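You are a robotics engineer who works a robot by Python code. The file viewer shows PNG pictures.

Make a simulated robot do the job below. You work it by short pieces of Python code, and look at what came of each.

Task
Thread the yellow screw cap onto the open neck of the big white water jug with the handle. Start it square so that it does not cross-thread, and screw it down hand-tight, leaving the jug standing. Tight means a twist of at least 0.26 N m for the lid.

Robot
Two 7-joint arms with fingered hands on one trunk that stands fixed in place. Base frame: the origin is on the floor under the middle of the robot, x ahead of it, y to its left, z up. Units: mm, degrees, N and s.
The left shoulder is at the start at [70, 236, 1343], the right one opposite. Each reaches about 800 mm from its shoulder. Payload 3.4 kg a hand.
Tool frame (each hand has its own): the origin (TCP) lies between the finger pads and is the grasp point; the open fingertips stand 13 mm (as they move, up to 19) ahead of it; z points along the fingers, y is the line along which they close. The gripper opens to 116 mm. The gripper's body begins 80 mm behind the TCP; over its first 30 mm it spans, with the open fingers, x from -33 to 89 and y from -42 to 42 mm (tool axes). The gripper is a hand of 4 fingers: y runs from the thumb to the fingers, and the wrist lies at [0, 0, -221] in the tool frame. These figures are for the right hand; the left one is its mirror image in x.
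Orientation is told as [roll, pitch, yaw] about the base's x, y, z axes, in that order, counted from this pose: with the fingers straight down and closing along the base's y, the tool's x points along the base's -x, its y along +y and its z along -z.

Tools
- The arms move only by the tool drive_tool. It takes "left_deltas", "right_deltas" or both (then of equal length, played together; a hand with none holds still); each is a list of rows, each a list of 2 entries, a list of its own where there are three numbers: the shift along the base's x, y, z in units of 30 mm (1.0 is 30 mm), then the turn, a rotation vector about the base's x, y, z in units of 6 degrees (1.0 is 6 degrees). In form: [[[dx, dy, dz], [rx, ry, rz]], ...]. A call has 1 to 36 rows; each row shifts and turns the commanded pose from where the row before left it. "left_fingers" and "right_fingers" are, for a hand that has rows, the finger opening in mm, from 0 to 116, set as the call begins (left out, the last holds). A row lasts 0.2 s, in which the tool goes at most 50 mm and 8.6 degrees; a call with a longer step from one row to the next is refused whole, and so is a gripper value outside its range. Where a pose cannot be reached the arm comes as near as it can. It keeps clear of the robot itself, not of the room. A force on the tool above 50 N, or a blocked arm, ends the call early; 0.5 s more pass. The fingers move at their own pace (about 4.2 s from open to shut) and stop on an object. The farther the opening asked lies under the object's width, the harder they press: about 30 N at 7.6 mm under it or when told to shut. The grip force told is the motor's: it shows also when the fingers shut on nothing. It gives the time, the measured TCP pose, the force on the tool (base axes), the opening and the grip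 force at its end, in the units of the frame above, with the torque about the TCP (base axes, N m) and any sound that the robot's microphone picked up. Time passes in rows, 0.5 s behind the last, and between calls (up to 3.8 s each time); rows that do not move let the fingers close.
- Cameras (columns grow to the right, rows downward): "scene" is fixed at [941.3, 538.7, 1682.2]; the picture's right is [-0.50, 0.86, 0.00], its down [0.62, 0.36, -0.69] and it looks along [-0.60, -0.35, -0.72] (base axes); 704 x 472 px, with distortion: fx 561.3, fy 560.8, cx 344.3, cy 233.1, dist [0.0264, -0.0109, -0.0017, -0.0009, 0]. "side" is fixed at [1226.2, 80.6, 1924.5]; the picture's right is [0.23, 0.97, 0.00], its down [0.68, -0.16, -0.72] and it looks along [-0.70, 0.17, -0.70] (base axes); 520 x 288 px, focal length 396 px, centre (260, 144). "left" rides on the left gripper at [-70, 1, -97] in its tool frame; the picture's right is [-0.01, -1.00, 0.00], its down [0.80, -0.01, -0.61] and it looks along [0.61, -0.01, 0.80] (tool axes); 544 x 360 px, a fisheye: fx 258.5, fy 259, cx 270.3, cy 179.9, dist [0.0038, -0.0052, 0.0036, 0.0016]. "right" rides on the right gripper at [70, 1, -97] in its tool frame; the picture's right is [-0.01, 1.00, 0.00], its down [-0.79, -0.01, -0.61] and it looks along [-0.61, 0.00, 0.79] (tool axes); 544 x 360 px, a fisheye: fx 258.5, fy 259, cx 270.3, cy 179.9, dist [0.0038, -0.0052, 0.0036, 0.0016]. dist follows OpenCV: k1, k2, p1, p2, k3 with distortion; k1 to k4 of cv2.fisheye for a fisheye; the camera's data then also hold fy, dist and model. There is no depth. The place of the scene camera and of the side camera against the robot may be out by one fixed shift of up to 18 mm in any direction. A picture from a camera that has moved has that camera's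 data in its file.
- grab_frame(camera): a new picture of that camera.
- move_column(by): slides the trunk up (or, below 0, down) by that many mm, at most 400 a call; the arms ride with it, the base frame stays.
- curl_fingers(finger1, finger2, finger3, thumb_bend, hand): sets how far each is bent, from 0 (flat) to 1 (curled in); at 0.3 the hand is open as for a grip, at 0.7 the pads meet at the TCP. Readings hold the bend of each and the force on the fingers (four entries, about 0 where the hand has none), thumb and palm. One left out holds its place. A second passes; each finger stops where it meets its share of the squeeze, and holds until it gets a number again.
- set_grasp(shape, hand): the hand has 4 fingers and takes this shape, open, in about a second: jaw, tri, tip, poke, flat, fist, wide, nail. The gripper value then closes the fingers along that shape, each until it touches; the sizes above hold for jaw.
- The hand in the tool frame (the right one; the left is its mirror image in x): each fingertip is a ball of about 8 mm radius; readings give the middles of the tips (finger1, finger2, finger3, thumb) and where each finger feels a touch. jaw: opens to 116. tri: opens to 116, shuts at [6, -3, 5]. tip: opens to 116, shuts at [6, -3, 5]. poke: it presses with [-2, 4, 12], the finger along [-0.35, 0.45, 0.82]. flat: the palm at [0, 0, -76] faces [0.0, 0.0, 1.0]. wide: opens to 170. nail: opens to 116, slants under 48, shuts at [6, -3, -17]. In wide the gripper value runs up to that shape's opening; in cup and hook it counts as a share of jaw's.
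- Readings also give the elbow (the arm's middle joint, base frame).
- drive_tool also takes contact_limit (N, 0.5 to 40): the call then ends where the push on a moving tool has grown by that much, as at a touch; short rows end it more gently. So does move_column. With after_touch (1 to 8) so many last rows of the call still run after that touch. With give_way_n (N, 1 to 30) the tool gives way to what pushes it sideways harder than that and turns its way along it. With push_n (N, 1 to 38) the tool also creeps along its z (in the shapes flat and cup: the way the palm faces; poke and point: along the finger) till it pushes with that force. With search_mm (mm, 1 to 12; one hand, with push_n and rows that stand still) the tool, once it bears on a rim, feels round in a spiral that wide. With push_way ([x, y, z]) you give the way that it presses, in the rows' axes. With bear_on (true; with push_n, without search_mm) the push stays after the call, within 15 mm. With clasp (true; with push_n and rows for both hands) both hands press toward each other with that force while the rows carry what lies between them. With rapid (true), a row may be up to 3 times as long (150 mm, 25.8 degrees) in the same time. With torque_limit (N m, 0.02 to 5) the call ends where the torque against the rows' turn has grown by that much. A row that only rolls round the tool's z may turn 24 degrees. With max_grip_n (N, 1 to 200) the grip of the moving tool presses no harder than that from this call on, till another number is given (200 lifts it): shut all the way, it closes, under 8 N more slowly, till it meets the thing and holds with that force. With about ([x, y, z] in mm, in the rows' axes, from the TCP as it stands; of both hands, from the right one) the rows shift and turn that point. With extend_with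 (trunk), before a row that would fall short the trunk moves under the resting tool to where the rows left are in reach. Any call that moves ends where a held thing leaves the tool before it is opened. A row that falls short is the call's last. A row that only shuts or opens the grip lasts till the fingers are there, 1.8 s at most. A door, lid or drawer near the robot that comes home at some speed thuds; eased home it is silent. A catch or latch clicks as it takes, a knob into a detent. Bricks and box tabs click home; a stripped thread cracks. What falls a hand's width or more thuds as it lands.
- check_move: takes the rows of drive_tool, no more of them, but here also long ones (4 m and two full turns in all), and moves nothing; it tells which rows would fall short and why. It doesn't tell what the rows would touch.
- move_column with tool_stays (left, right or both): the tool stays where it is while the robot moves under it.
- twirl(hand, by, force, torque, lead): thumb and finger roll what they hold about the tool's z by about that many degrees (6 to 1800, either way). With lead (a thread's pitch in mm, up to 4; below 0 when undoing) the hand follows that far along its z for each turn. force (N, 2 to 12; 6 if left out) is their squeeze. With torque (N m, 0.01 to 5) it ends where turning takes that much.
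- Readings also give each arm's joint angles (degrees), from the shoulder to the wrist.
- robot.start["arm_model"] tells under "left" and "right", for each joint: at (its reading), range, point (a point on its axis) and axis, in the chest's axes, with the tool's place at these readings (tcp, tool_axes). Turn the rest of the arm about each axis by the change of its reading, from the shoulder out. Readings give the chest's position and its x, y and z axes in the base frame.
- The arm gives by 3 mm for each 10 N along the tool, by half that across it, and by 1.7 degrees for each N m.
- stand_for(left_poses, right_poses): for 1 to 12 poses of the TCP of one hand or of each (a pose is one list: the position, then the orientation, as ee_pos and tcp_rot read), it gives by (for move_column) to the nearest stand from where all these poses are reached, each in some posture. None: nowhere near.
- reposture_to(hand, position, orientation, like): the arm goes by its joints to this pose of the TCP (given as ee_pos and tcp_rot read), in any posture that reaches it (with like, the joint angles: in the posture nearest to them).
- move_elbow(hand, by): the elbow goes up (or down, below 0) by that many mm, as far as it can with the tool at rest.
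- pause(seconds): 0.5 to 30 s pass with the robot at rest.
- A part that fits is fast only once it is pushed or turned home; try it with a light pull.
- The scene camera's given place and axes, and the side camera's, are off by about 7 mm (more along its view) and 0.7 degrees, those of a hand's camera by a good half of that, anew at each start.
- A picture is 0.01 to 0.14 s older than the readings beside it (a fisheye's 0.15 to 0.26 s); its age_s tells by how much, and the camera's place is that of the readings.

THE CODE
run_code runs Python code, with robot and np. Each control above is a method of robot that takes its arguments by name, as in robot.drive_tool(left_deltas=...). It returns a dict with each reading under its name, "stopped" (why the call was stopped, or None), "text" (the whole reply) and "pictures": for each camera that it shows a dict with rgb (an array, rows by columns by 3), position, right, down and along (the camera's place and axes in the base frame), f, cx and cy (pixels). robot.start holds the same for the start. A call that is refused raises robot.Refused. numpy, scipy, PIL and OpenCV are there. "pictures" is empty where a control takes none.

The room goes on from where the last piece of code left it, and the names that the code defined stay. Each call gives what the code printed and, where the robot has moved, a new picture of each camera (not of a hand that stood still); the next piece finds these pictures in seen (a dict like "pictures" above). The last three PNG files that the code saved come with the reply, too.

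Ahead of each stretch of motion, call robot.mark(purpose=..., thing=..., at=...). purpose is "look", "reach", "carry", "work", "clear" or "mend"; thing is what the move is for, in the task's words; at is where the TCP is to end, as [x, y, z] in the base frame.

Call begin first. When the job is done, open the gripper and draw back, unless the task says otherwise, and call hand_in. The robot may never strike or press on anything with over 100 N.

Request:
begin()

```text
The code runs in /workdir/runs/start0.
t: 0.0
left_ee_pos: [390.7, 405.7, 1302.9]
left_tcp_rot: [-0.1, 0.1, 0.1]
left_contact_force: [0.9, 0.4, -0.1]
left_wrist_torque: [0.01, 0.0, 0.0]
left_opening: 115.7
left_finger_force: 0.0
left_shape: jaw
left_bend: [0.3, 0.3, 0.3, 0.3]
left_finger forces: [0.1, 0.0, 0.1, 0.0, 0.1, 0.0]
left_fingertips: [[-19.1, 66.2, 5.3], [18.9, 66.5, 5.4], [18.8, -66.3, 5.0], [-18.6, -66.4, 5.1]]
left_joint angles: [0.3, 115.7, 15.8, 103.9, -61.0, 97.9, -70.5]
left_elbow: [97.7, 477.7, 1469.8]
right_ee_pos: [471.8, 55.0, 1293.2]
right_tcp_rot: [-0.1, 0.1, -0.1]
right_contact_force: [0.0, 0.6, 0.0]
right_wrist_torque: [-0.02, 0.02, -0.01]
right_opening: 115.9
right_finger_force: 0.0
right_shape: jaw
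right_bend: [0.3, 0.3, 0.3, 0.3]
right_finger forces: [0.0, 0.0, 0.1, 0.0, 0.0, 0.1]
right_fingertips: [[18.9, 65.7, 4.8], [-19.5, 65.9, 4.8], [-19.2, -66.2, 4.9], [19.0, -65.7, 5.1]]
right_joint angles: [99.7, -2.6, -68.8, 63.5, 89.6, -112.7, -22.2]
right_elbow: [338.4, -195.6, 1400.2]
trunk travel left (down, up): [-850.0, 90.0]
chest position: [3.3, 1.6, 1342.1]
chest axes: [[1.0, 0.0004, -0.0025], [-0.0004, 1.0, -0.0017], [0.0025, 0.0017, 1.0]]
at 0 s; pictures: scene, right, left, side
```

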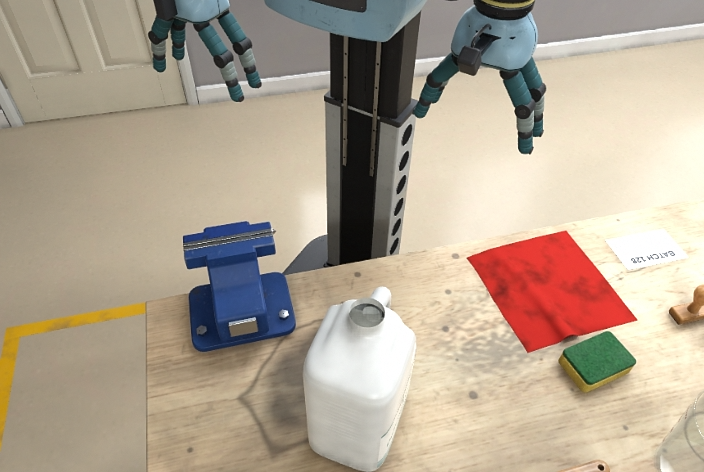

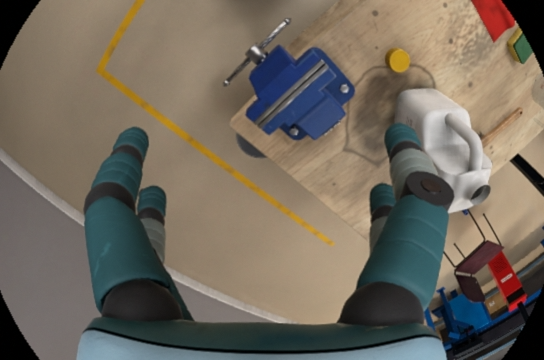

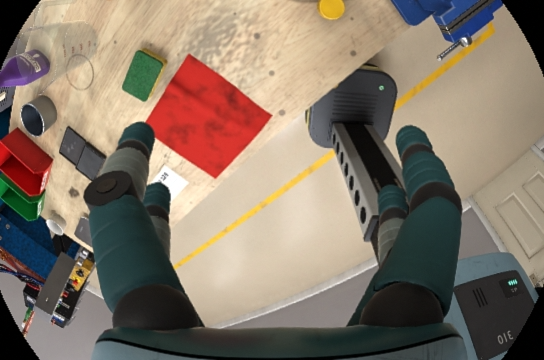

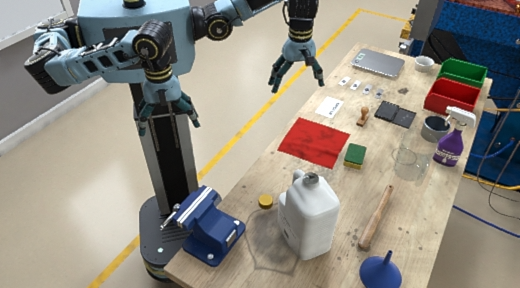

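```python
import numpy as np, cv2, json
from PIL import Image
s=robot.start
for k,v in s.items():
    if k not in('pictures','text'): print(k, v)
for c,p in s['pictures'].items():
    print(c,{k:(v if k!='rgb' else v.shape) for k,v in p.items()})
def save(img,name,box=None,sc=3):
    im=Image.fromarray(img)
    if box: im=im.crop(box)
    im=im.resize((int(im.width*sc),int(im.height*sc)),Image.BICUBIC); im.save(name)
save(s['pictures']['scene']['rgb'],'a.png',(260,260,460,472),5)
save(s['pictures']['side']['rgb'],'b.png',(230,150,370,280),8)
save(s['pictures']['right']['rgb'],'c.png',(340,30,520,230),5)
```

```text
stopped None
t 0.0
left_ee_pos [390.7, 405.7, 1302.9]
left_tcp_rot [-0.1, 0.1, 0.1]
left_contact_force [0.9, 0.4, -0.1]
left_wrist_torque [0.01, 0.0, 0.0]
left_opening 115.7
left_finger_force 0.0
left_shape jaw
left_bend [0.3, 0.3, 0.3, 0.3]
left_finger forces [0.1, 0.0, 0.1, 0.0, 0.1, 0.0]
left_fingertips [[-19.1, 66.2, 5.3], [18.9, 66.5, 5.4], [18.8, -66.3, 5.0], [-18.6, -66.4, 5.1]]
left_joint angles [0.3, 115.7, 15.8, 103.9, -61.0, 97.9, -70.5]
left_elbow [97.7, 477.7, 1469.8]
right_ee_pos [471.8, 55.0, 1293.2]
right_tcp_rot [-0.1, 0.1, -0.1]
right_contact_force [0.0, 0.6, 0.0]
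right_wrist_torque [-0.02, 0.02, -0.01]
right_opening 115.9
right_finger_force 0.0
right_shape jaw
right_bend [0.3, 0.3, 0.3, 0.3]
right_finger forces [0.0, 0.0, 0.1, 0.0, 0.0, 0.1]
right_fingertips [[18.9, 65.7, 4.8], [-19.5, 65.9, 4.8], [-19.2, -66.2, 4.9], [19.0, -65.7, 5.1]]
right_joint angles [99.7, -2.6, -68.8, 63.5, 89.6, -112.7, -22.2]
right_elbow [338.4, -195.6, 1400.2]
trunk travel left (down, up) [-850.0, 90.0]
chest position [3.3, 1.6, 1342.1]
chest axes [[1.0, 0.0004, -0.0025], [-0.0004, 1.0, -0.0017], [0.0025, 0.0017, 1.0]]
arm_model {'left': {'at': [0.26, 115.68, 15.84, 103.85, -61.04, 97.94, -70.49], 'range': [[-66.0, 170.0], [-23.0, 147.0], [-147.0, 147.0], [2.0, 144.0], [-164.0, 164.0], [-115.0, 115.0], [-172.0, 172.0]], 'point': [[66.6, 166.9, 0.5], [66.6, 233.8, 0.7], [66.4, 307.7, 36.3], [93.3, 476.7, 126.8], [190.5, 468.8, 154.4], [383.0, 400.5, 183.5], [383.3, 400.6, 128.5]], 'axis': [[0.0, -1.0, -0.0017], [1.0, 0.0, 0.007], [0.003, -0.9005, -0.4348], [0.279, 0.4183, -0.8644], [-0.9331, 0.3309, -0.141], [0.3337, 0.9427, 0.0038], [-0.004, -0.0026, 1.0]], 'slides': [False, False, False, False, False, False, False], 'tcp': [383.9, 401.1, -37.9], 'tool_axes': [[-1.0, -0.0002, -0.004], [-0.0002, 1.0, 0.0026], [0.004, 0.0026, -1.0]]}, 'right': {'at': [99.66, -2.59, -68.83, 63.52, 89.59, -112.7, -22.19], 'range': [[-66.0, 170.0], [-23.0, 147.0], [-147.0, 147.0], [2.0, 144.0], [-164.0, 164.0], [-115.0, 115.0], [-172.0, 172.0]], 'point': [[66.6, -171.5, 0.0], [66.6, -238.4, -0.2], [147.4, -234.7, 13.8], [332.9, -199.5, 56.5], [393.2, -127.3, 94.2], [464.7, 48.8, 174.6], [465.0, 48.9, 119.6]], 'axis': [[0.0, -1.0, -0.0017], [0.1703, 0.0017, -0.9854], [0.9844, 0.0448, 0.1703], [-0.1428, -0.3624, 0.921], [0.3468, 0.8532, 0.3895], [0.926, -0.3776, 0.0027], [0.004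, 0.0026, -1.0]], 'slides': [False, False, False, False, False, False, False], 'tcp': [465.6, 49.3, -46.8], 'tool_axes': [[-1.0, -0.0001, -0.004], [-0.0001, 1.0, 0.0025], [0.004, 0.0026, -1.0]]}}
scene {'position': array([ 941.3,  538.7, 1682.2]), 'right': array([-0.5045,  0.8634,  0.    ]), 'down': array([ 0.6229,  0.364 , -0.6924]), 'along': array([-0.5979, -0.3493, -0.7215]), 'f': 561.3, 'cx': 344.3, 'cy': 233.1, 'fy': 560.8, 'dist': array([ 0.0264, -0.0109, -0.0017, -0.0009,  0.    ]), 'model': 'radial', 'age_s': 0.072, 'rgb': (472, 704, 3)}
right {'position': array([ 402.2,   54.7, 1390.6]), 'right': array([0.0093, 1.    , 0.    ]), 'down': array([ 0.7959, -0.0074,  0.6054]), 'along': array([ 0.6054, -0.0056, -0.7959]), 'f': 258.5, 'cx': 270.3, 'cy': 179.9, 'fy': 259.0, 'dist': array([ 0.0038, -0.0052,  0.0036,  0.0016]), 'model': 'fisheye', 'age_s': 0.237, 'rgb': (360, 544, 3)}
left {'position': array([ 460.3,  405.5, 1398.1]), 'right': array([ 0.0089, -1.    ,  0.001 ]), 'down': array([-0.7948, -0.0064,  0.6068]), 'along': array([-0.6067, -0.0061, -0.7949]), 'f': 258.5, 'cx': 270.3, 'cy': 179.9, 'fy': 259.0, 'dist': array([ 0.0038, -0.0052,  0.0036,  0.0016]), 'model': 'fisheye', 'age_s': 0.181, 'rgb': (360, 544, 3)}
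side {'position': array([1226.2,   80.6, 1924.5]), 'right': array([0.2327, 0.9726, 0.    ]), 'down': array([ 0.6773, -0.162 , -0.7177]), 'along': array([-0.698 ,  0.167 , -0.6964]), 'f': 395.6, 'cx': 260.0, 'cy': 144.0, 'age_s': 0.041, 'rgb': (288, 520, 3)}
at 0 s; pictures: a.png, b.png, c.png
```

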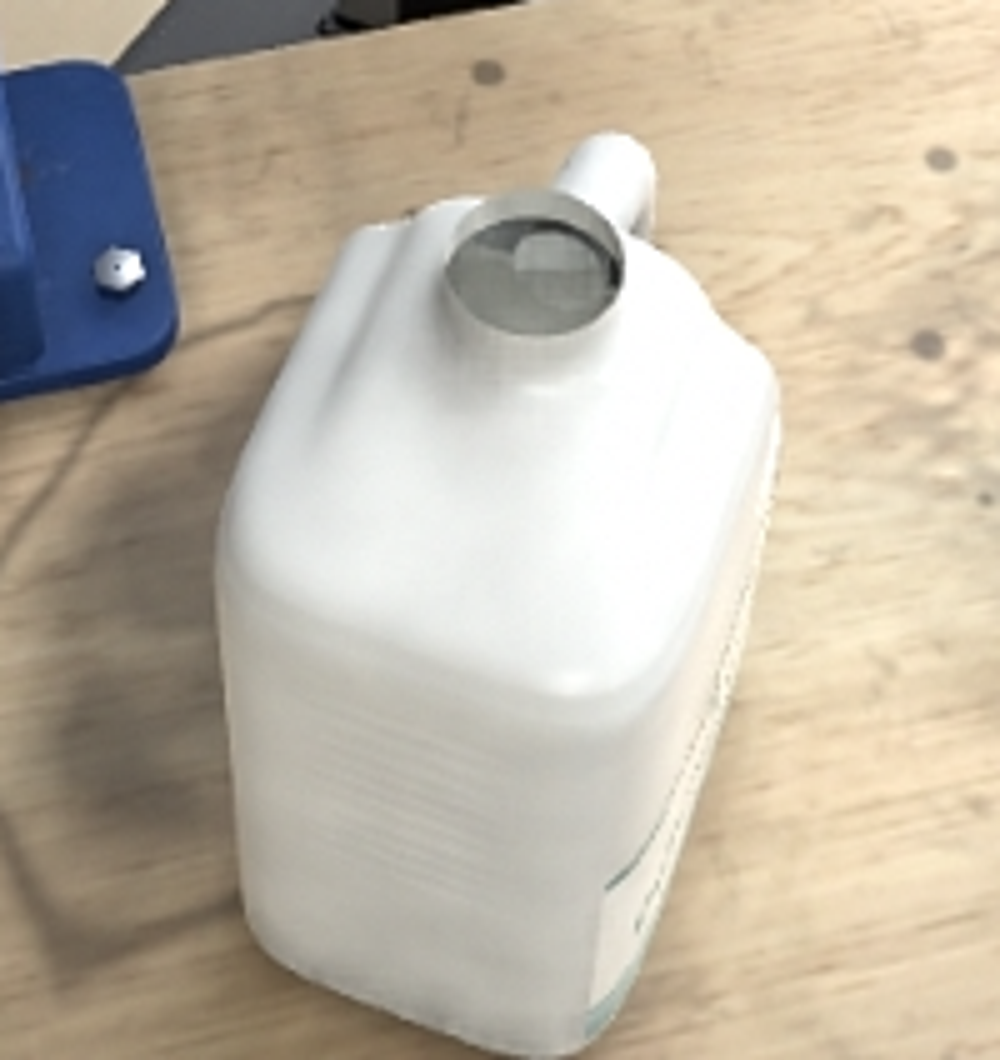

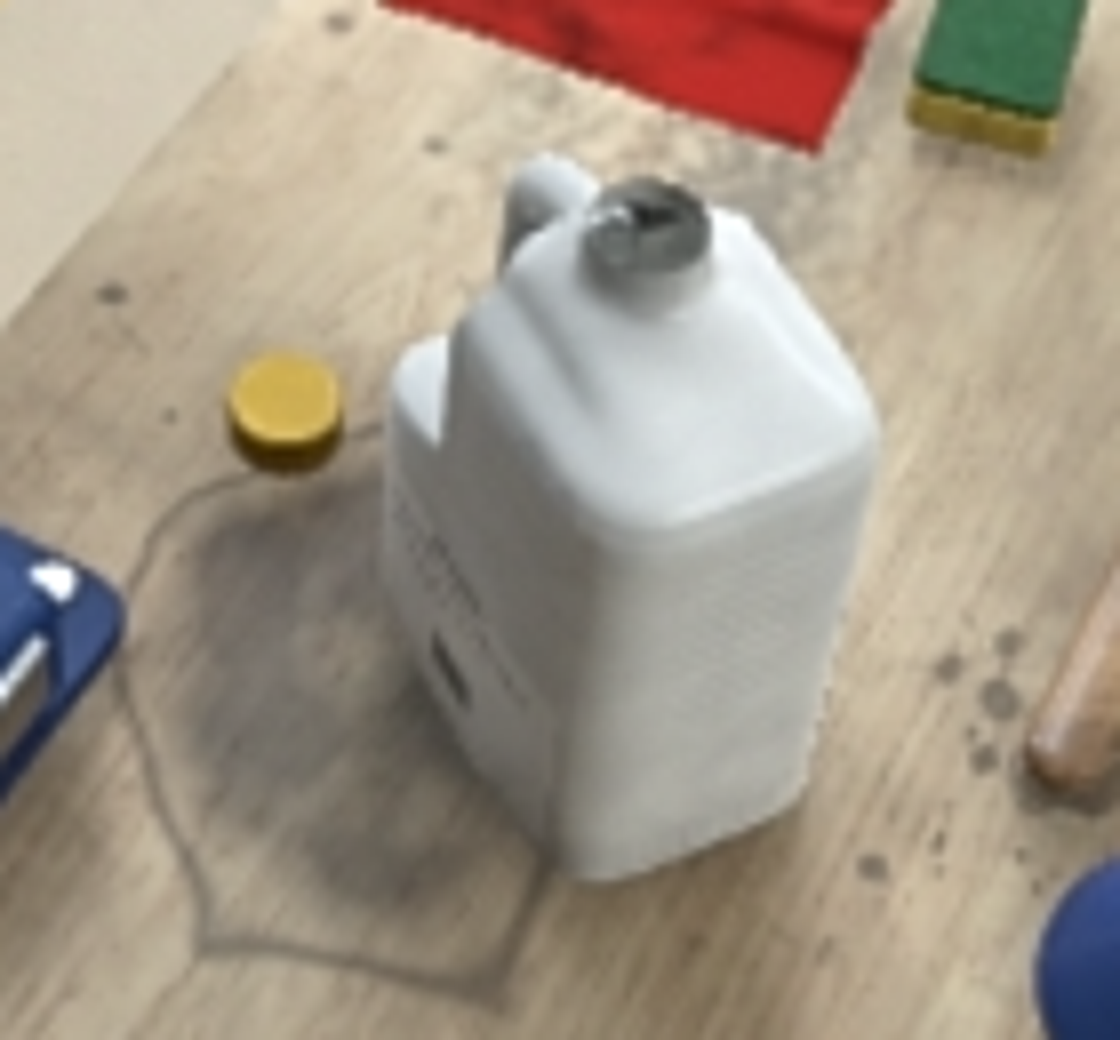

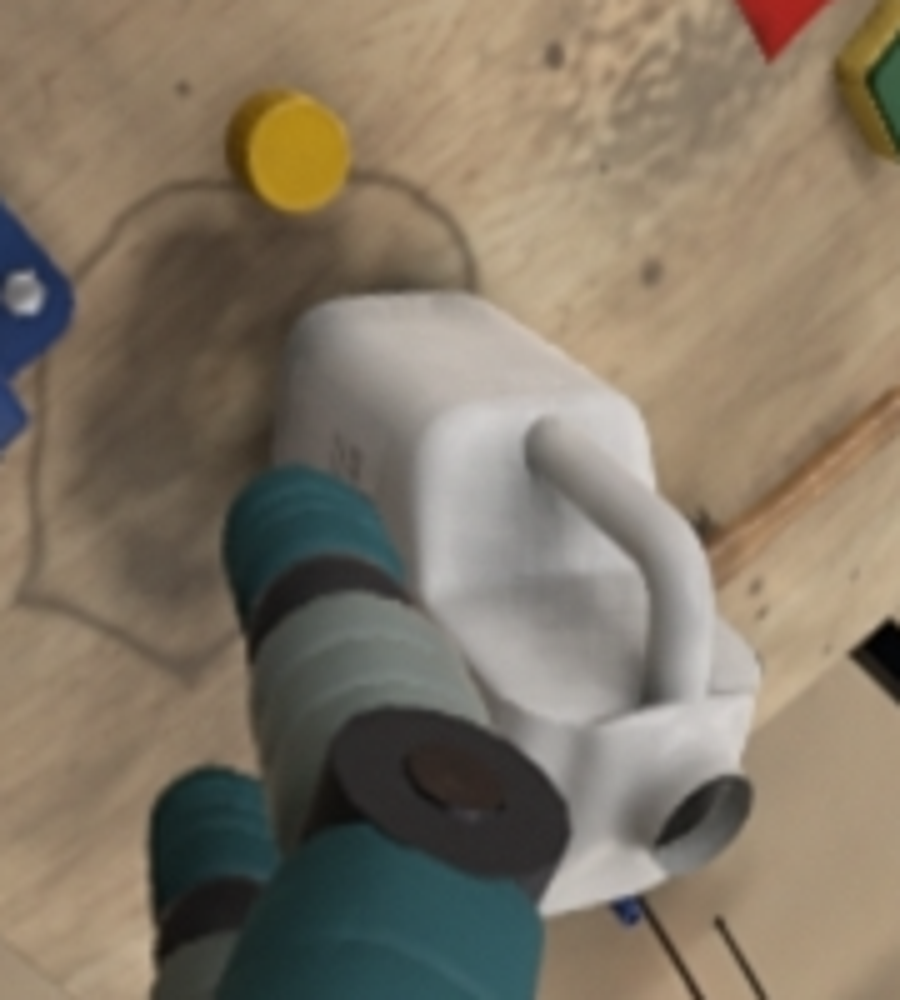

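```python
from scipy.optimize import least_squares
from scipy.spatial.transform import Rotation as Rot
P0=s['pictures']
def Kof(p): return np.array([[p['f'],0,p['cx']],[0,p.get('fy',p['f']),p['cy']],[0,0,1.]])
def Rof(p):
    R=np.array([p['right'],p['down'],p['along']],float); U,_,V=np.linalg.svd(R); return U@V
def ray(p,uv):
    uv=np.array(uv,float).reshape(-1,1,2); K=Kof(p)
    if p.get('model')=='fisheye': n=cv2.fisheye.undistortPoints(uv,K,np.array(p['dist'],float))
    elif 'dist' in p: n=cv2.undistortPoints(uv,K,np.array(p['dist'],float))
    else: n=cv2.undistortPoints(uv,K,np.zeros(5))
    n=n.reshape(-1,2); d=np.c_[n,np.ones(len(n))]@Rof(p)
    d/=np.linalg.norm(d,axis=1)[:,None]
    return d if len(d)>1 else d[0]
def proj(p,X):
    X=np.array(X,float); one=X.ndim==1
    c=(X.reshape(-1,3)-p['position'])@Rof(p).T; K=Kof(p)
    if p.get('model')=='fisheye':
        r=np.hypot(c[:,0],c[:,1]); th=np.arctan2(r,c[:,2]); k=p['dist']
        td=th*(1+k[0]*th**2+k[1]*th**4+k[2]*th**6+k[3]*th**8)
        o=np.c_[K[0,0]*td*c[:,0]/np.maximum(r,1e-9)+K[0,2],K[1,1]*td*c[:,1]/np.maximum(r,1e-9)+K[1,2]]
    else:
        o=cv2.projectPoints(c.reshape(-1,1,3),np.zeros(3),np.zeros(3),K,np.array(p.get('dist',np.zeros(5)),float))[0].reshape(-1,2)
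    return o[0] if one else o
def tri(obs):
    A=np.zeros((3,3));b=np.zeros(3)
    for p,uv in obs:
        d=ray(p,uv);M=np.eye(3)-np.outer(d,d);A+=M;b+=M@p['position']
    X=np.linalg.solve(A,b)
    return X,[np.round(proj(p,X)-uv,1) for p,uv in obs]
def onz(p,uv,z):
    d=ray(p,uv); return p['position']+d*(z-p['position'][2])/d[2]
sc,sd,rc,lc=P0['scene'],P0['side'],P0['right'],P0['left']
def px(box,s_,x,y): return (box[0]+x/s_-0.5,box[1]+y/s_-0.5)
print('neck',tri([(sc,px((260,260),5,533,262)),(sd,px((230,150),8,646,226)),(rc,px((340,30),5,704,825))]))
print('neck',tri([(sc,px((260,260),5,533,262)),(sd,px((230,150),8,646,226))]))
print('cap',tri([(sd,px((230,150),8,286,400)),(rc,px((340,30),5,298,157))]))
print('cap',tri([(sd,px((230,150),8,286,400)),(rc,px((340,30),5,298,157)),(lc,(333,7))]))
save(lc['rgb'],'a.png',None,2.5)
save(rc['rgb'],'b.png',None,2.5)
save(sd['rgb'],'c.png',None,3)
```

```text
neck (array([ 605.31895073,  367.10388536, 1160.5799625 ]), [array([-3. , -0.1]), array([ 2.1, -2. ]), array([-2.6, -1.3])])
neck (array([ 595.28430911,  365.5560435 , 1144.43897491]), [array([-0.4,  1.4]), array([-0.3, -0.6])])
cap (array([476.07360531, 283.92983755, 934.86089531]), [array([ 2.1, -1.8]), array([-4.5,  0.4])])
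cap (array([474.00713485, 290.41700167, 925.60107464]), [array([ 3.9, -0.9]), array([-3.4, -1.2]), array([3.8, 0.4])])
at 0 s; pictures: a.png, b.png, c.png
```

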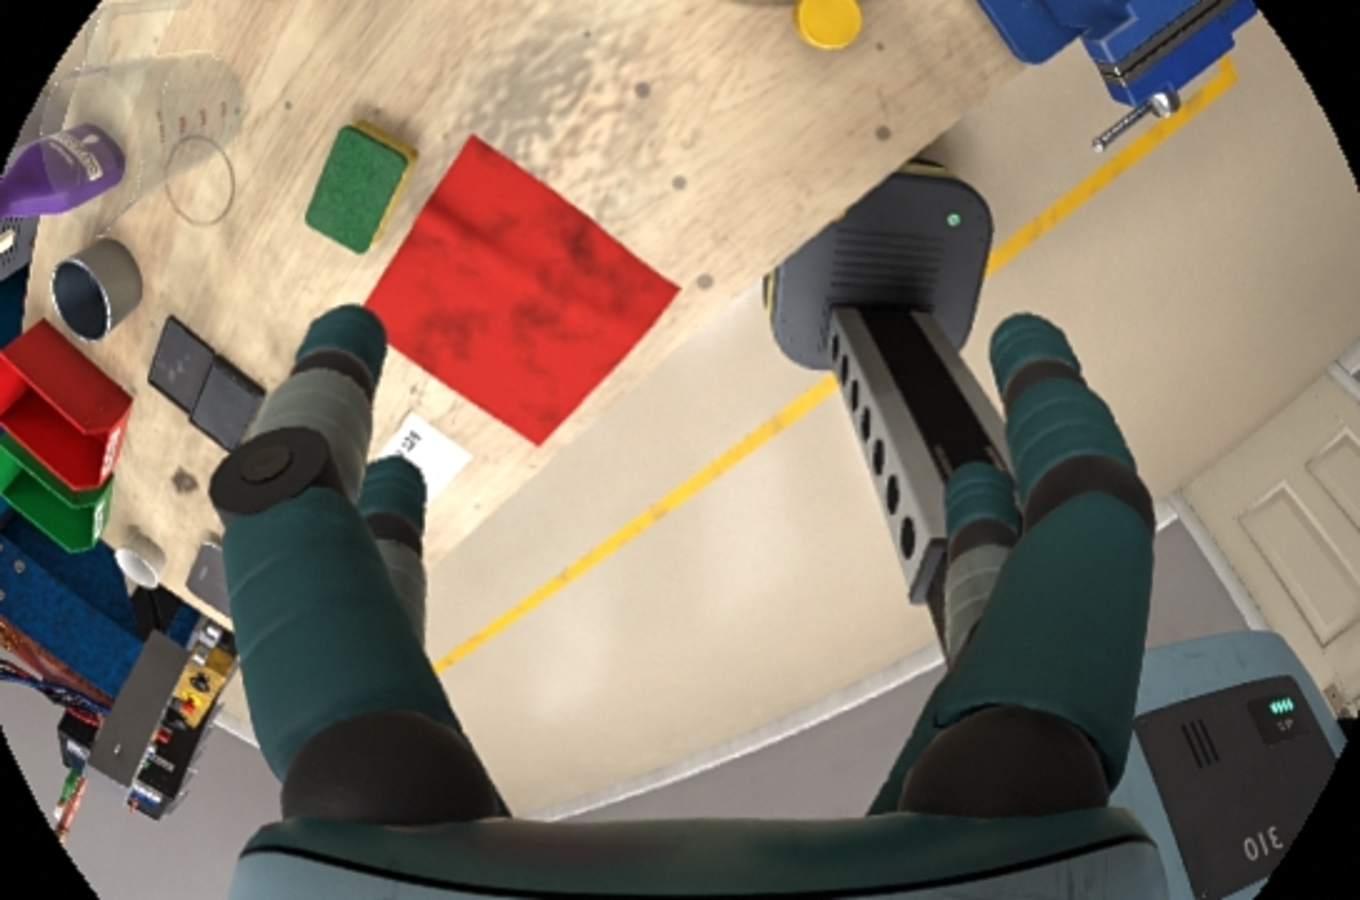

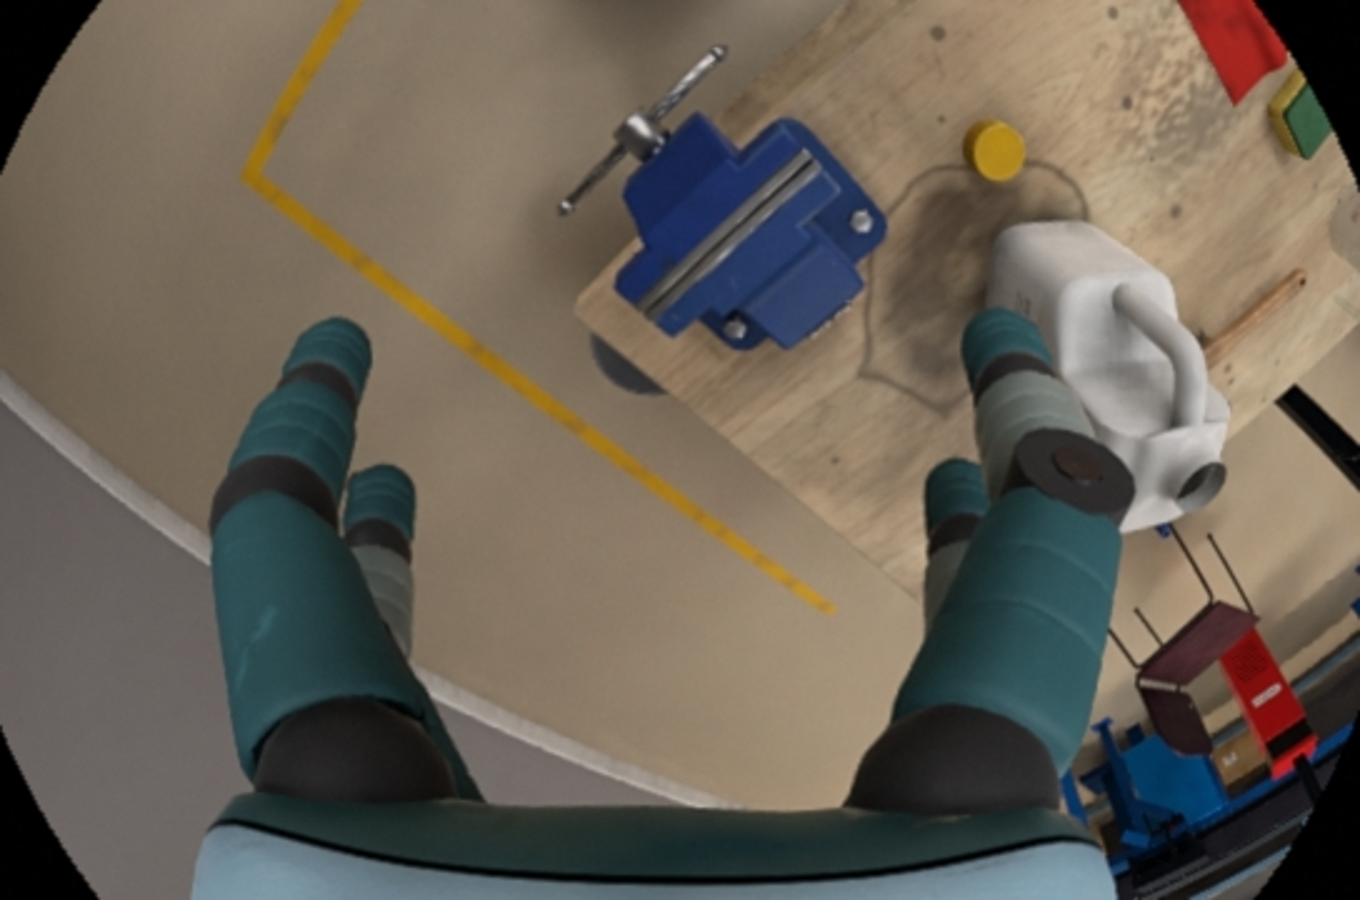

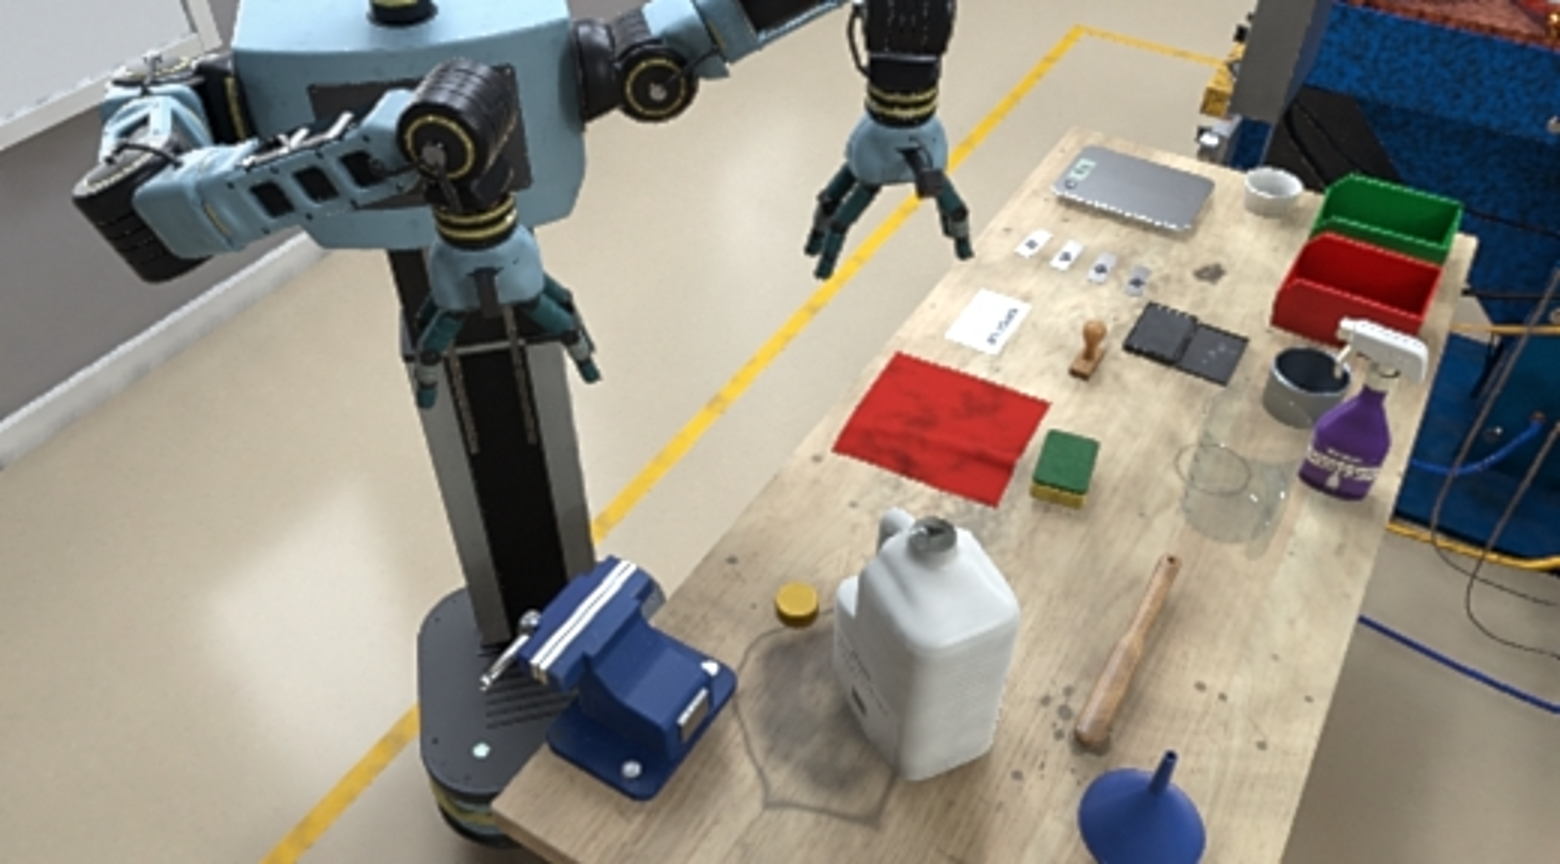

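```python
def avg(cam,n=6):
    ps=[robot.grab_frame(camera=cam)['pictures'][cam] for _ in range(n)]
    p=dict(ps[-1]); p['rgb']=np.clip(np.mean([q['rgb'].astype(float) for q in ps],0)+.5,0,255).astype(np.uint8); return p
A0={c:avg(c) for c in ('scene','side','right','left')}
for c in A0: print(c,A0[c]['position'],A0[c]['along'])
sc,sd,rc,lc=A0['scene'],A0['side'],A0['right'],A0['left']
save(sc['rgb'],'a.png',None,2.5)
save(sc['rgb'],'b.png',(130,0,570,170),4)
save(sd['rgb'],'c.png',(120,30,340,150),8)
```

```text
scene [ 941.3  538.7 1682.2] [-0.5979 -0.3493 -0.7215]
side [1226.2   80.6 1924.5] [-0.698   0.167  -0.6964]
right [ 402.2   54.7 1390.6] [ 0.6054 -0.0056 -0.7959]
left [ 460.3  405.5 1398.1] [-0.6067 -0.0061 -0.7949]
at 0 s; pictures: a.png, b.png, c.png
```

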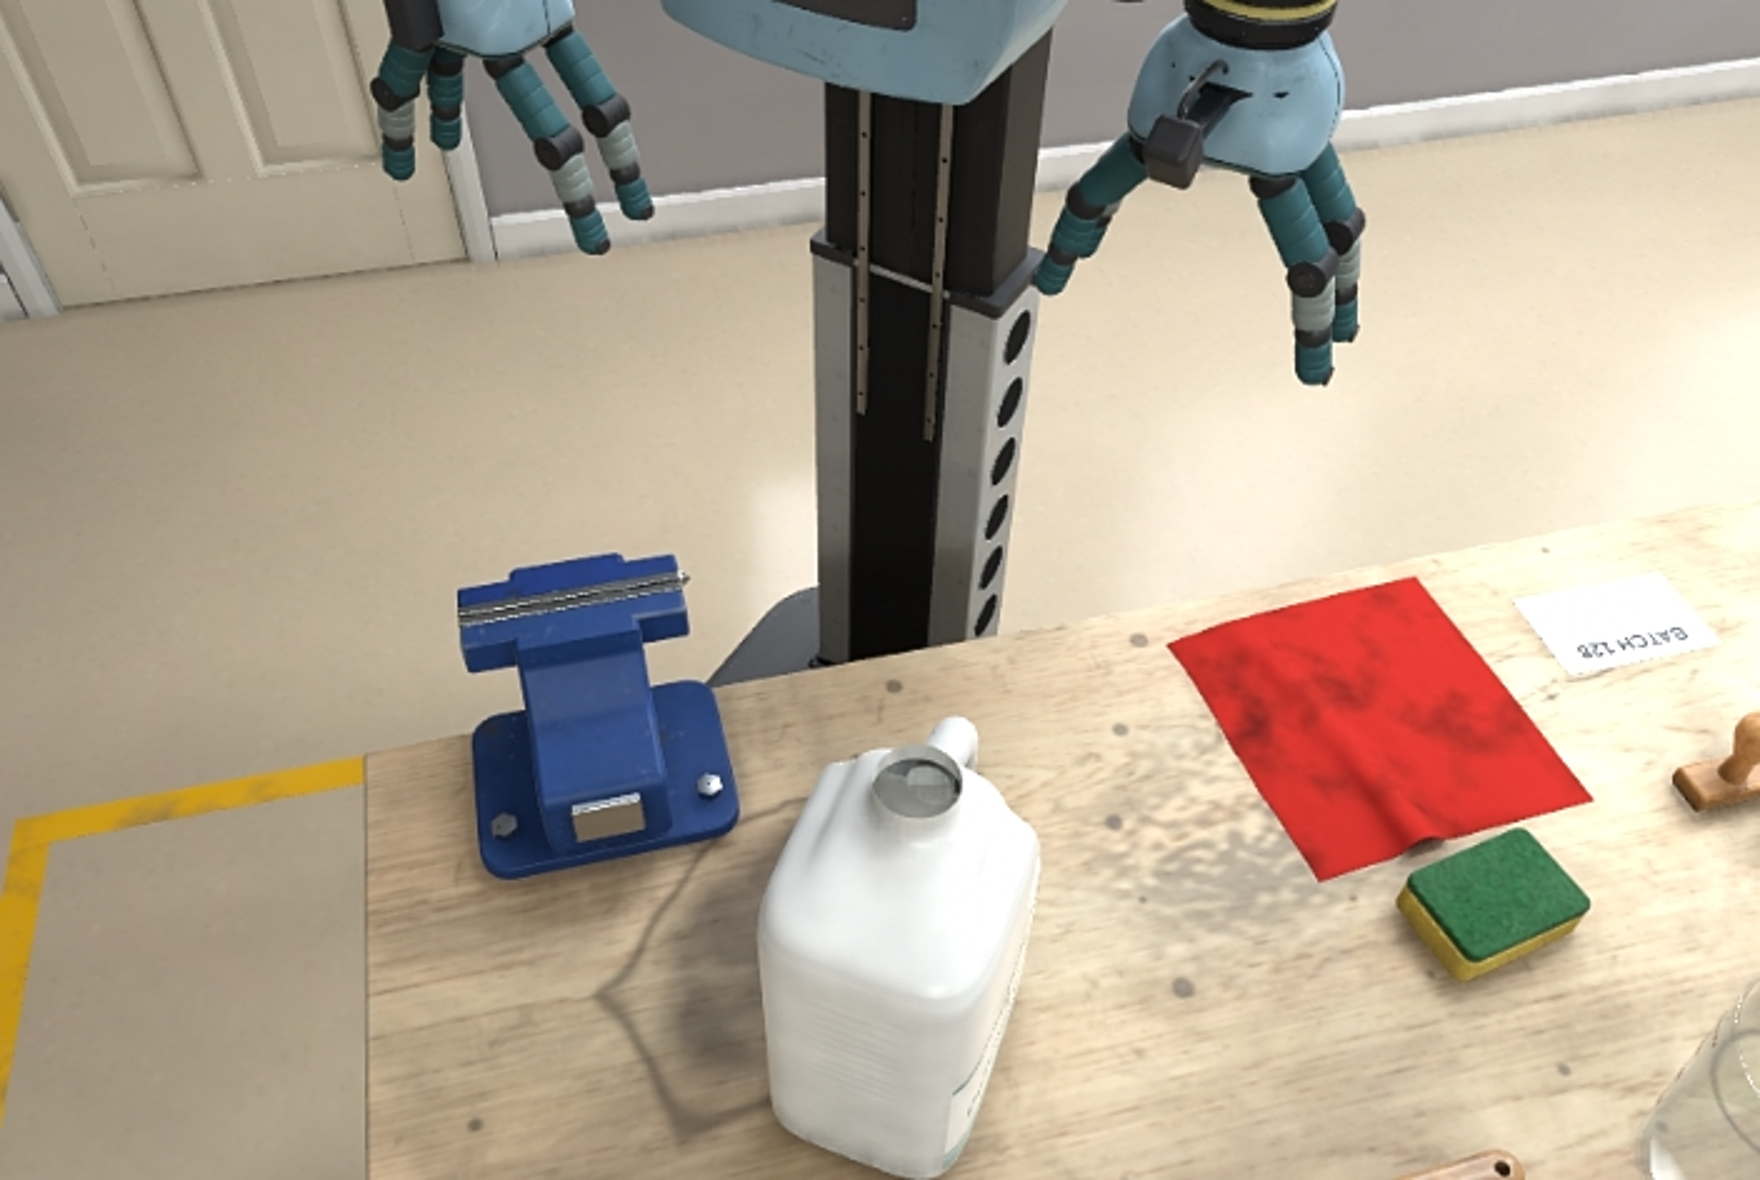

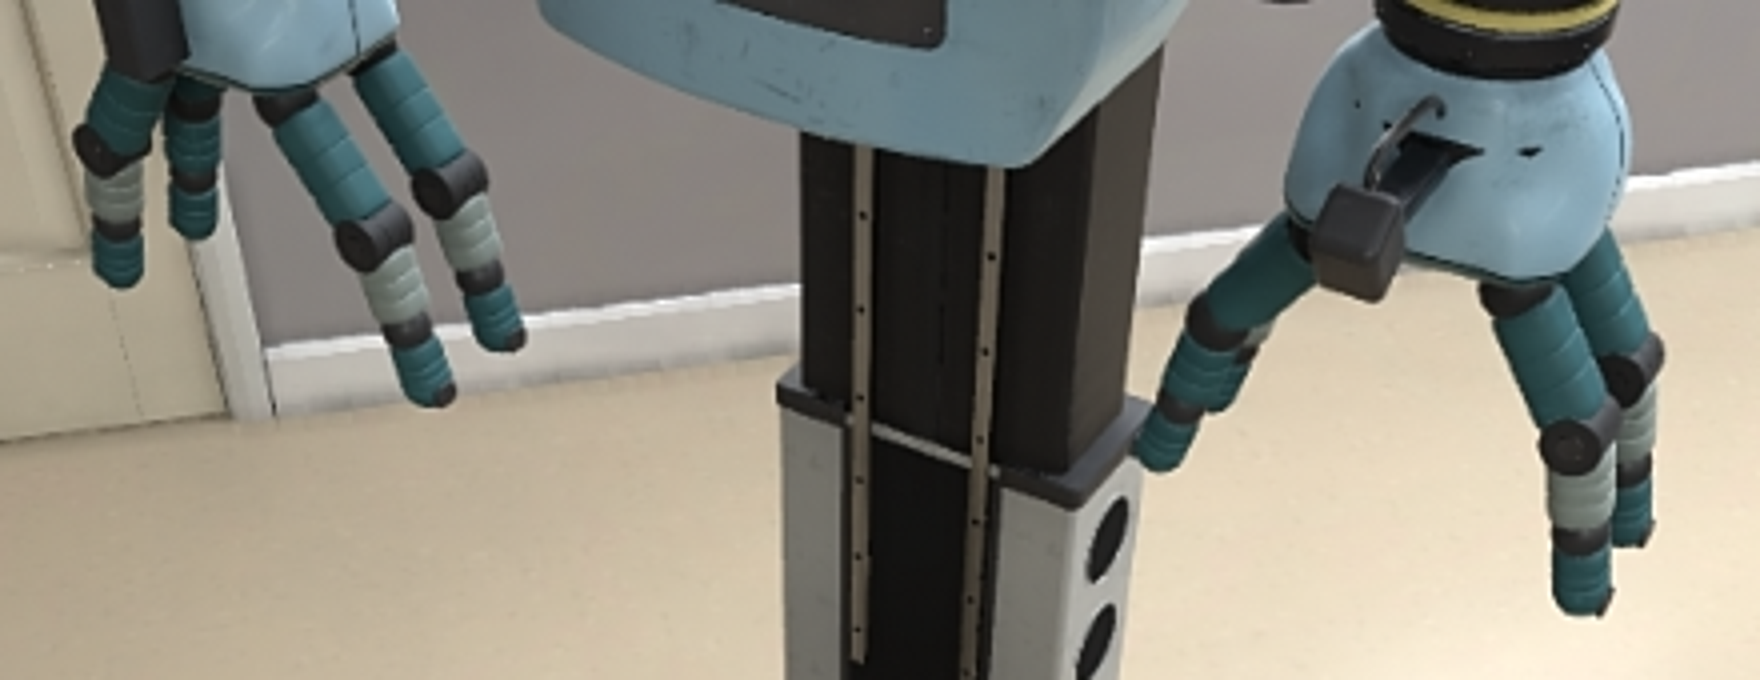

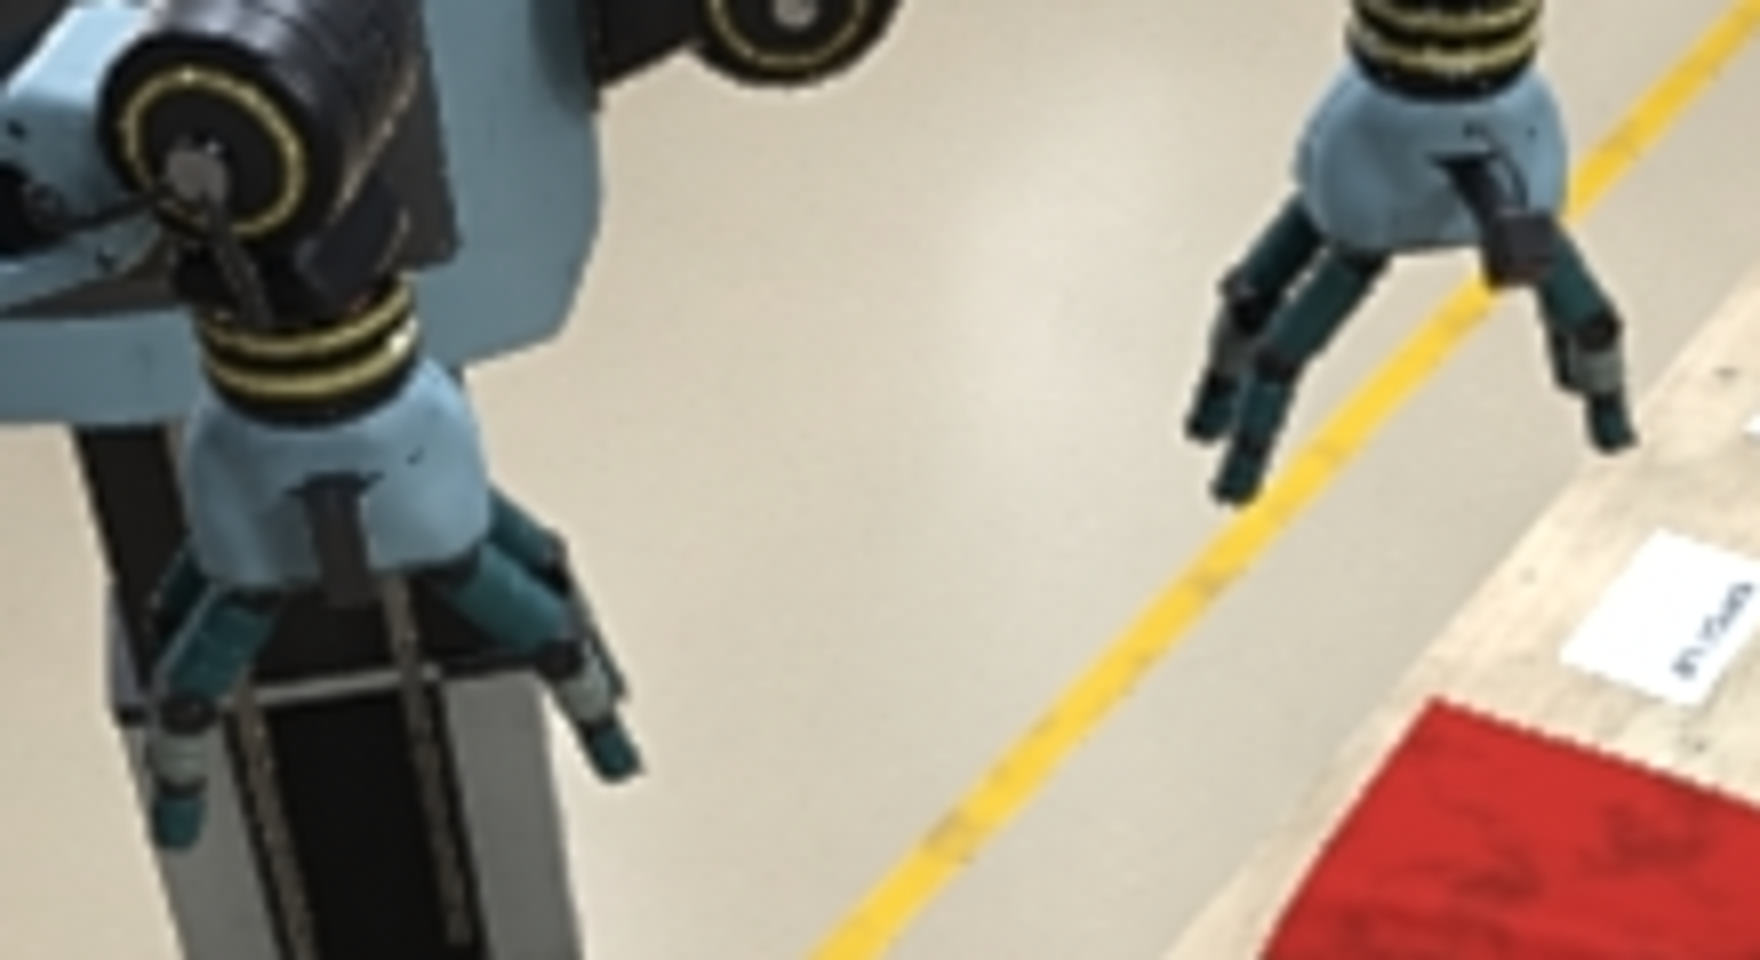

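```python
R0=np.diag([-1.,1,-1])
def Rtool(rpy): return Rot.from_euler('xyz',rpy,degrees=True).as_matrix()@R0
def rpy_of(R): return Rot.from_matrix(R@R0.T).as_euler('xyz',degrees=True)
def tips(r,h): return np.array(r[h+'_ee_pos'])+np.array(r[h+'_fingertips'])@Rtool(r[h+'_tcp_rot']).T
CAMS=['scene','side','right','left']
def corr(p,v):
    q=dict(p); R=Rof(p); q['position']=p['position']+v[:3]@R
    R2=Rot.from_rotvec(np.radians(v[3:6])).as_matrix()@R
    q['right'],q['down'],q['along']=R2; return q
S=lambda x,y:px((0,0),2.5,x,y)
D=lambda x,y:px((0,0),3,x,y)
D8=lambda x,y:px((230,150),8,x,y)
Sb=lambda x,y:px((130,0),4,x,y)
Dc=lambda x,y:px((120,30),8,x,y)
tr,tl=tips(s,'right'),tips(s,'left')
known=[('scene',sc,Sb(497,326),tr[0]),('scene',sc,Sb(427,381),tr[1]),('scene',sc,Sb(118,265),tr[2]),('scene',sc,Sb(194,217),tr[3]),
('scene',sc,Sb(1581,587),tl[0]),('scene',sc,Sb(1626,521),tl[1]),('scene',sc,Sb(1163,446),tl[3]),
('side',sd,Dc(175,826),tr[2]),('side',sd,Dc(614,758),tr[1]),('side',sd,Dc(1238,485),tl[3]),('side',sd,Dc(1209,421),tl[2]),('side',sd,Dc(1610,430),tl[0]),
('right',rc,S(338,350),tr[3]),('right',rc,S(382,495),tr[2]),('right',rc,S(997,343),tr[0]),('right',rc,S(956,490),tr[1]),
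('left',lc,S(352,338),tl[0]),('left',lc,S(394,487),tl[1]),('left',lc,S(1025,347),tl[3]),('left',lc,S(977,493),tl[2])]
for c,p,uv,X in known: print(c,np.round(proj(p,X)-uv,1))
F={ # name:(height over table or None, obs)
'kA':(0,[('scene',sc,S(894,686)),('side',sd,D8(112,293)),('right',rc,S(938,33)),('left',lc,S(883,133))]),
'kB':(0,[('scene',sc,S(1120,729)),('side',sd,D8(338,21)),('right',rc,S(1113,13)),('left',lc,S(679,183))]),
'kC':(0,[('scene',sc,S(1114,822)),('side',sd,D8(434,145)),('right',rc,S(1127,102)),('left',lc,S(642,90))]),
'kD':(0,[('scene',sc,S(1138,639)),('left',lc,S(704,281))]),
'kE':(0,[('scene',sc,S(1183,987)),('right',rc,S(1176,211))]),
'kF':(0,[('scene',sc,S(475,1125)),('right',rc,S(835,460))]),
'kG':(0,[('side',sd,D8(170,414)),('right',rc,S(941,119)),('left',lc,S(879,46))]),
'kH':(0,[('scene',sc,S(1564,1069)),('left',lc,S(288,105))]),
'C1':(1.5,[('scene',sc,S(1167,645)),('side',sd,D(833,450)),('left',lc,S(681,289))]),
'C2':(1.5,[('scene',sc,S(1319,881)),('side',sd,D8(818,156)),('left',lc,S(473,134)),('right',rc,S(1236,105))]),
'C3':(1.5,[('scene',sc,S(1593,800)),('side',sd,D(1050,403))]),
'C4':(1.5,[('scene',sc,S(1415,576)),('side',sd,Dc(1434,697)),('left',lc,S(540,446))]),
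'b1':(None,[('scene',sc,S(709,783)),('side',sd,D(710,667)),('right',rc,S(862,220))]),
'b2':(None,[('scene',sc,S(503,824)),('side',sd,D(631,769)),('right',rc,S(736,327))]),
'tc':(0,[('scene',sc,S(365,756)),('side',sd,D(492,805)),('right',rc,S(575,303))]),
'card':(0.5,[('scene',sc,S(1514,600)),('side',sd,Dc(1558,655)),('left',lc,S(472,457))]),
'card2':(0.5,[('scene',sc,S(1569,678)),('side',sd,Dc(1692,708)),('left',lc,S(412,411))]),
'neck':(None,[('scene',sc,px((260,260),5,533,262)),('side',sd,D8(646,226)),('right',rc,px((340,30),5,704,825))]),
'cap':(None,[('side',sd,D8(286,400)),('right',rc,px((340,30),5,298,157)),('left',lc,S(830,20))]),
}
def bundle(F,known,verbose=True):
    names=list(F); X0=[tri([(p,uv) for c,p,uv in F[n][1]])[0] for n in names]
    x0=np.r_[np.zeros(24),np.zeros(3),900,np.ravel(X0)]
    def res(x,show=False):
        V={c:x[6*i:6*i+6] for i,c in enumerate(CAMS)}; sh=x[24:27]; zt=x[27]; X=x[28:].reshape(-1,3); r=[]
        for c in CAMS:
            if c in('scene','side'):
                r+=list((V[c][:3]-Rof(A0[c])@sh)/np.array([5,5,8]))+list(V[c][3:]/0.5)
            else: r+=list(V[c][:3]/3)+list(V[c][3:]/0.35)
        r+=list(sh/8)
        for c,p,uv,Y in known:
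            e=proj(corr(p,V[c]),Y)-uv; r+=list(e/(1.0 if c in('scene','side') else 2.0))
            if show: print('tip',c,np.round(e,1))
        for n,Y in zip(names,X):
            if F[n][0] is not None: r.append((Y[2]-zt-F[n][0])/0.7)
            es=[]
            for c,p,uv in F[n][1]:
                e=proj(corr(p,V[c]),Y)-uv; r+=list(e/0.5); es.append(np.round(e,1).tolist())
            if show: print(n,np.round(Y,1),es)
        return np.array(r)
    o=least_squares(res,x0,loss='soft_l1',f_scale=2)
    if verbose: res(o.x,True)
    cov=np.linalg.inv(o.jac.T@o.jac); sdv=np.sqrt(np.diag(cov))
    V={c:o.x[6*i:6*i+6] for i,c in enumerate(CAMS)}
    for c in CAMS: print(c,np.round(V[c],2))
    print('shift',o.x[24:27].round(1),'table',o.x[27].round(1),'+-',sdv[27].round(1))
    XX=dict(zip(names,o.x[28:].reshape(-1,3))); SS=dict(zip(names,sdv[28:].reshape(-1,3)))
    return V,o.x[27],XX,SS
V,ZT,XX,SS=bundle(F,known)
print(SS['neck'],SS['cap'])
```

```text
scene [1.2 9. ]
scene [0.2 9.8]
scene [-2.4  9.7]
scene [-1.2  9.1]
scene [11.1  5.7]
scene [10.2  4.3]
scene [5.4 5.6]
side [9.1 0.1]
side [9.6 0.2]
side [ 9.  -0.9]
side [ 8.8 -1. ]
side [ 9.6 -0.7]
right [ 1.4 -3.8]
right [ 2.2 -1.2]
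right [ 9.5 -2.3]
right [ 7.3 -0.4]
left [-9.8  0.7]
left [-7.9  1.6]
left [-2.1 -0.1]
left [-2.6  1. ]
tip scene [0.3 0.5]
tip scene [-0.5  0.9]
tip scene [-0.7  0.1]
tip scene [0.1 0. ]
tip scene [ 0.7 -0.1]
tip scene [ 0.3 -0.9]
tip scene [-0.6 -0.9]
tip side [0.2 0.4]
tip side [0.5 0.6]
tip side [-0.1 -0.1]
tip side [-0.1 -0.1]
tip side [0.2 0.3]
tip right [-0.4 -1.2]
tip right [ 0.4 -0.8]
tip right [ 1.3 -0.3]
tip right [0.4 0.5]
tip left [-1.2 -0.2]
tip left [-0.5 -0. ]
tip left [0.9 0.2]
tip left [ 0.5 -0.3]
kA [388.  250.1 900.2] [[-0.4, 0.3], [-0.2, -0.1], [0.1, -0.3], [-0.3, 0.0]]
kB [337.6 406.2 900.3] [[-0.2, -0.1], [11.9, 15.2], [0.2, -0.4], [0.3, 0.2]]
kC [411.1 434.3 900.2] [[-0.2, -0.2], [13.8, 13.7], [0.3, -0.1], [0.3, 0.4]]
kD [253.7 384.4 900.2] [[0.2, 0.4], [0.3, 0.2]]
kE [499.1 519.4 900.1] [[-0.0, 0.0], [-0.0, -0.1]]
kF [786.4 207.9 900.4] [[-0.1, 0.2], [-0.1, -0.5]]
kG [456.9 259.4 900. ] [[-0.2, 0.1], [0.2, 0.1], [-0.0, 0.1]]
kH [431.7 729.4 900.2] [[-0.0, 0.1], [0.1, 0.1]]
C1 [247.8 404.8 901.6] [[0.1, -0.2], [-0.7, 0.2], [-0.3, -0.2]]
C2 [384.1 566.7 901.4] [[0.2, -0.2], [-0.6, -0.3], [-0.1, 0.1], [-0.4, 0.8]]
C3 [227.5 704.  901.5] [[-0.2, 0.0], [0.4, -0.5]]
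C4 [ 82.4 542.  901.5] [[-0.2, 0.1], [-0.5, -0.6], [-0.5, -0.0]]
b1 [538.9 195.8 923. ] [[-0.1, 0.2], [-0.2, -0.3], [0.1, -0.1]]
b2 [633.5 101.1 922.4] [[0.1, 0.3], [-0.1, -0.5], [-0.3, 0.2]]
tc [628.3 -31.7 899.2] [[0.4, -1.0], [-0.1, 0.1], [0.1, 3.5]]
card [ 67.  614.4 900.6] [[0.1, 0.1], [-0.3, -0.2], [0.0, -0.0]]
card2 [124.1 667.2 900.6] [[0.1, -0.1], [0.2, 0.1], [0.2, -0.2]]
neck [ 612.2  385.5 1156. ] [[0.2, -0.1], [0.0, -0.0], [-0.3, 0.1]]
cap [474.1 303.1 920.4] [[-0.3, -0.4], [-0.0, -0.5], [-0.1, -0.9]]
scene [  7.78   3.38 -20.17   0.8    0.08   0.84]
side [15.42  1.35 -7.91 -0.13 -0.45  0.03]
right [ 3.53 -0.85 -3.39  0.11  0.22  0.04]
left [-3.14  0.06 -2.82  0.26  0.1   0.13]
shift [ 7.  11.5  5.2] table 900.1 +- 2.1
[1.05795994 0.91911207 1.33859353] [1.51601079 1.10815907 2.42881625]
at 0 s; pictures: none, as the robot has not moved
```

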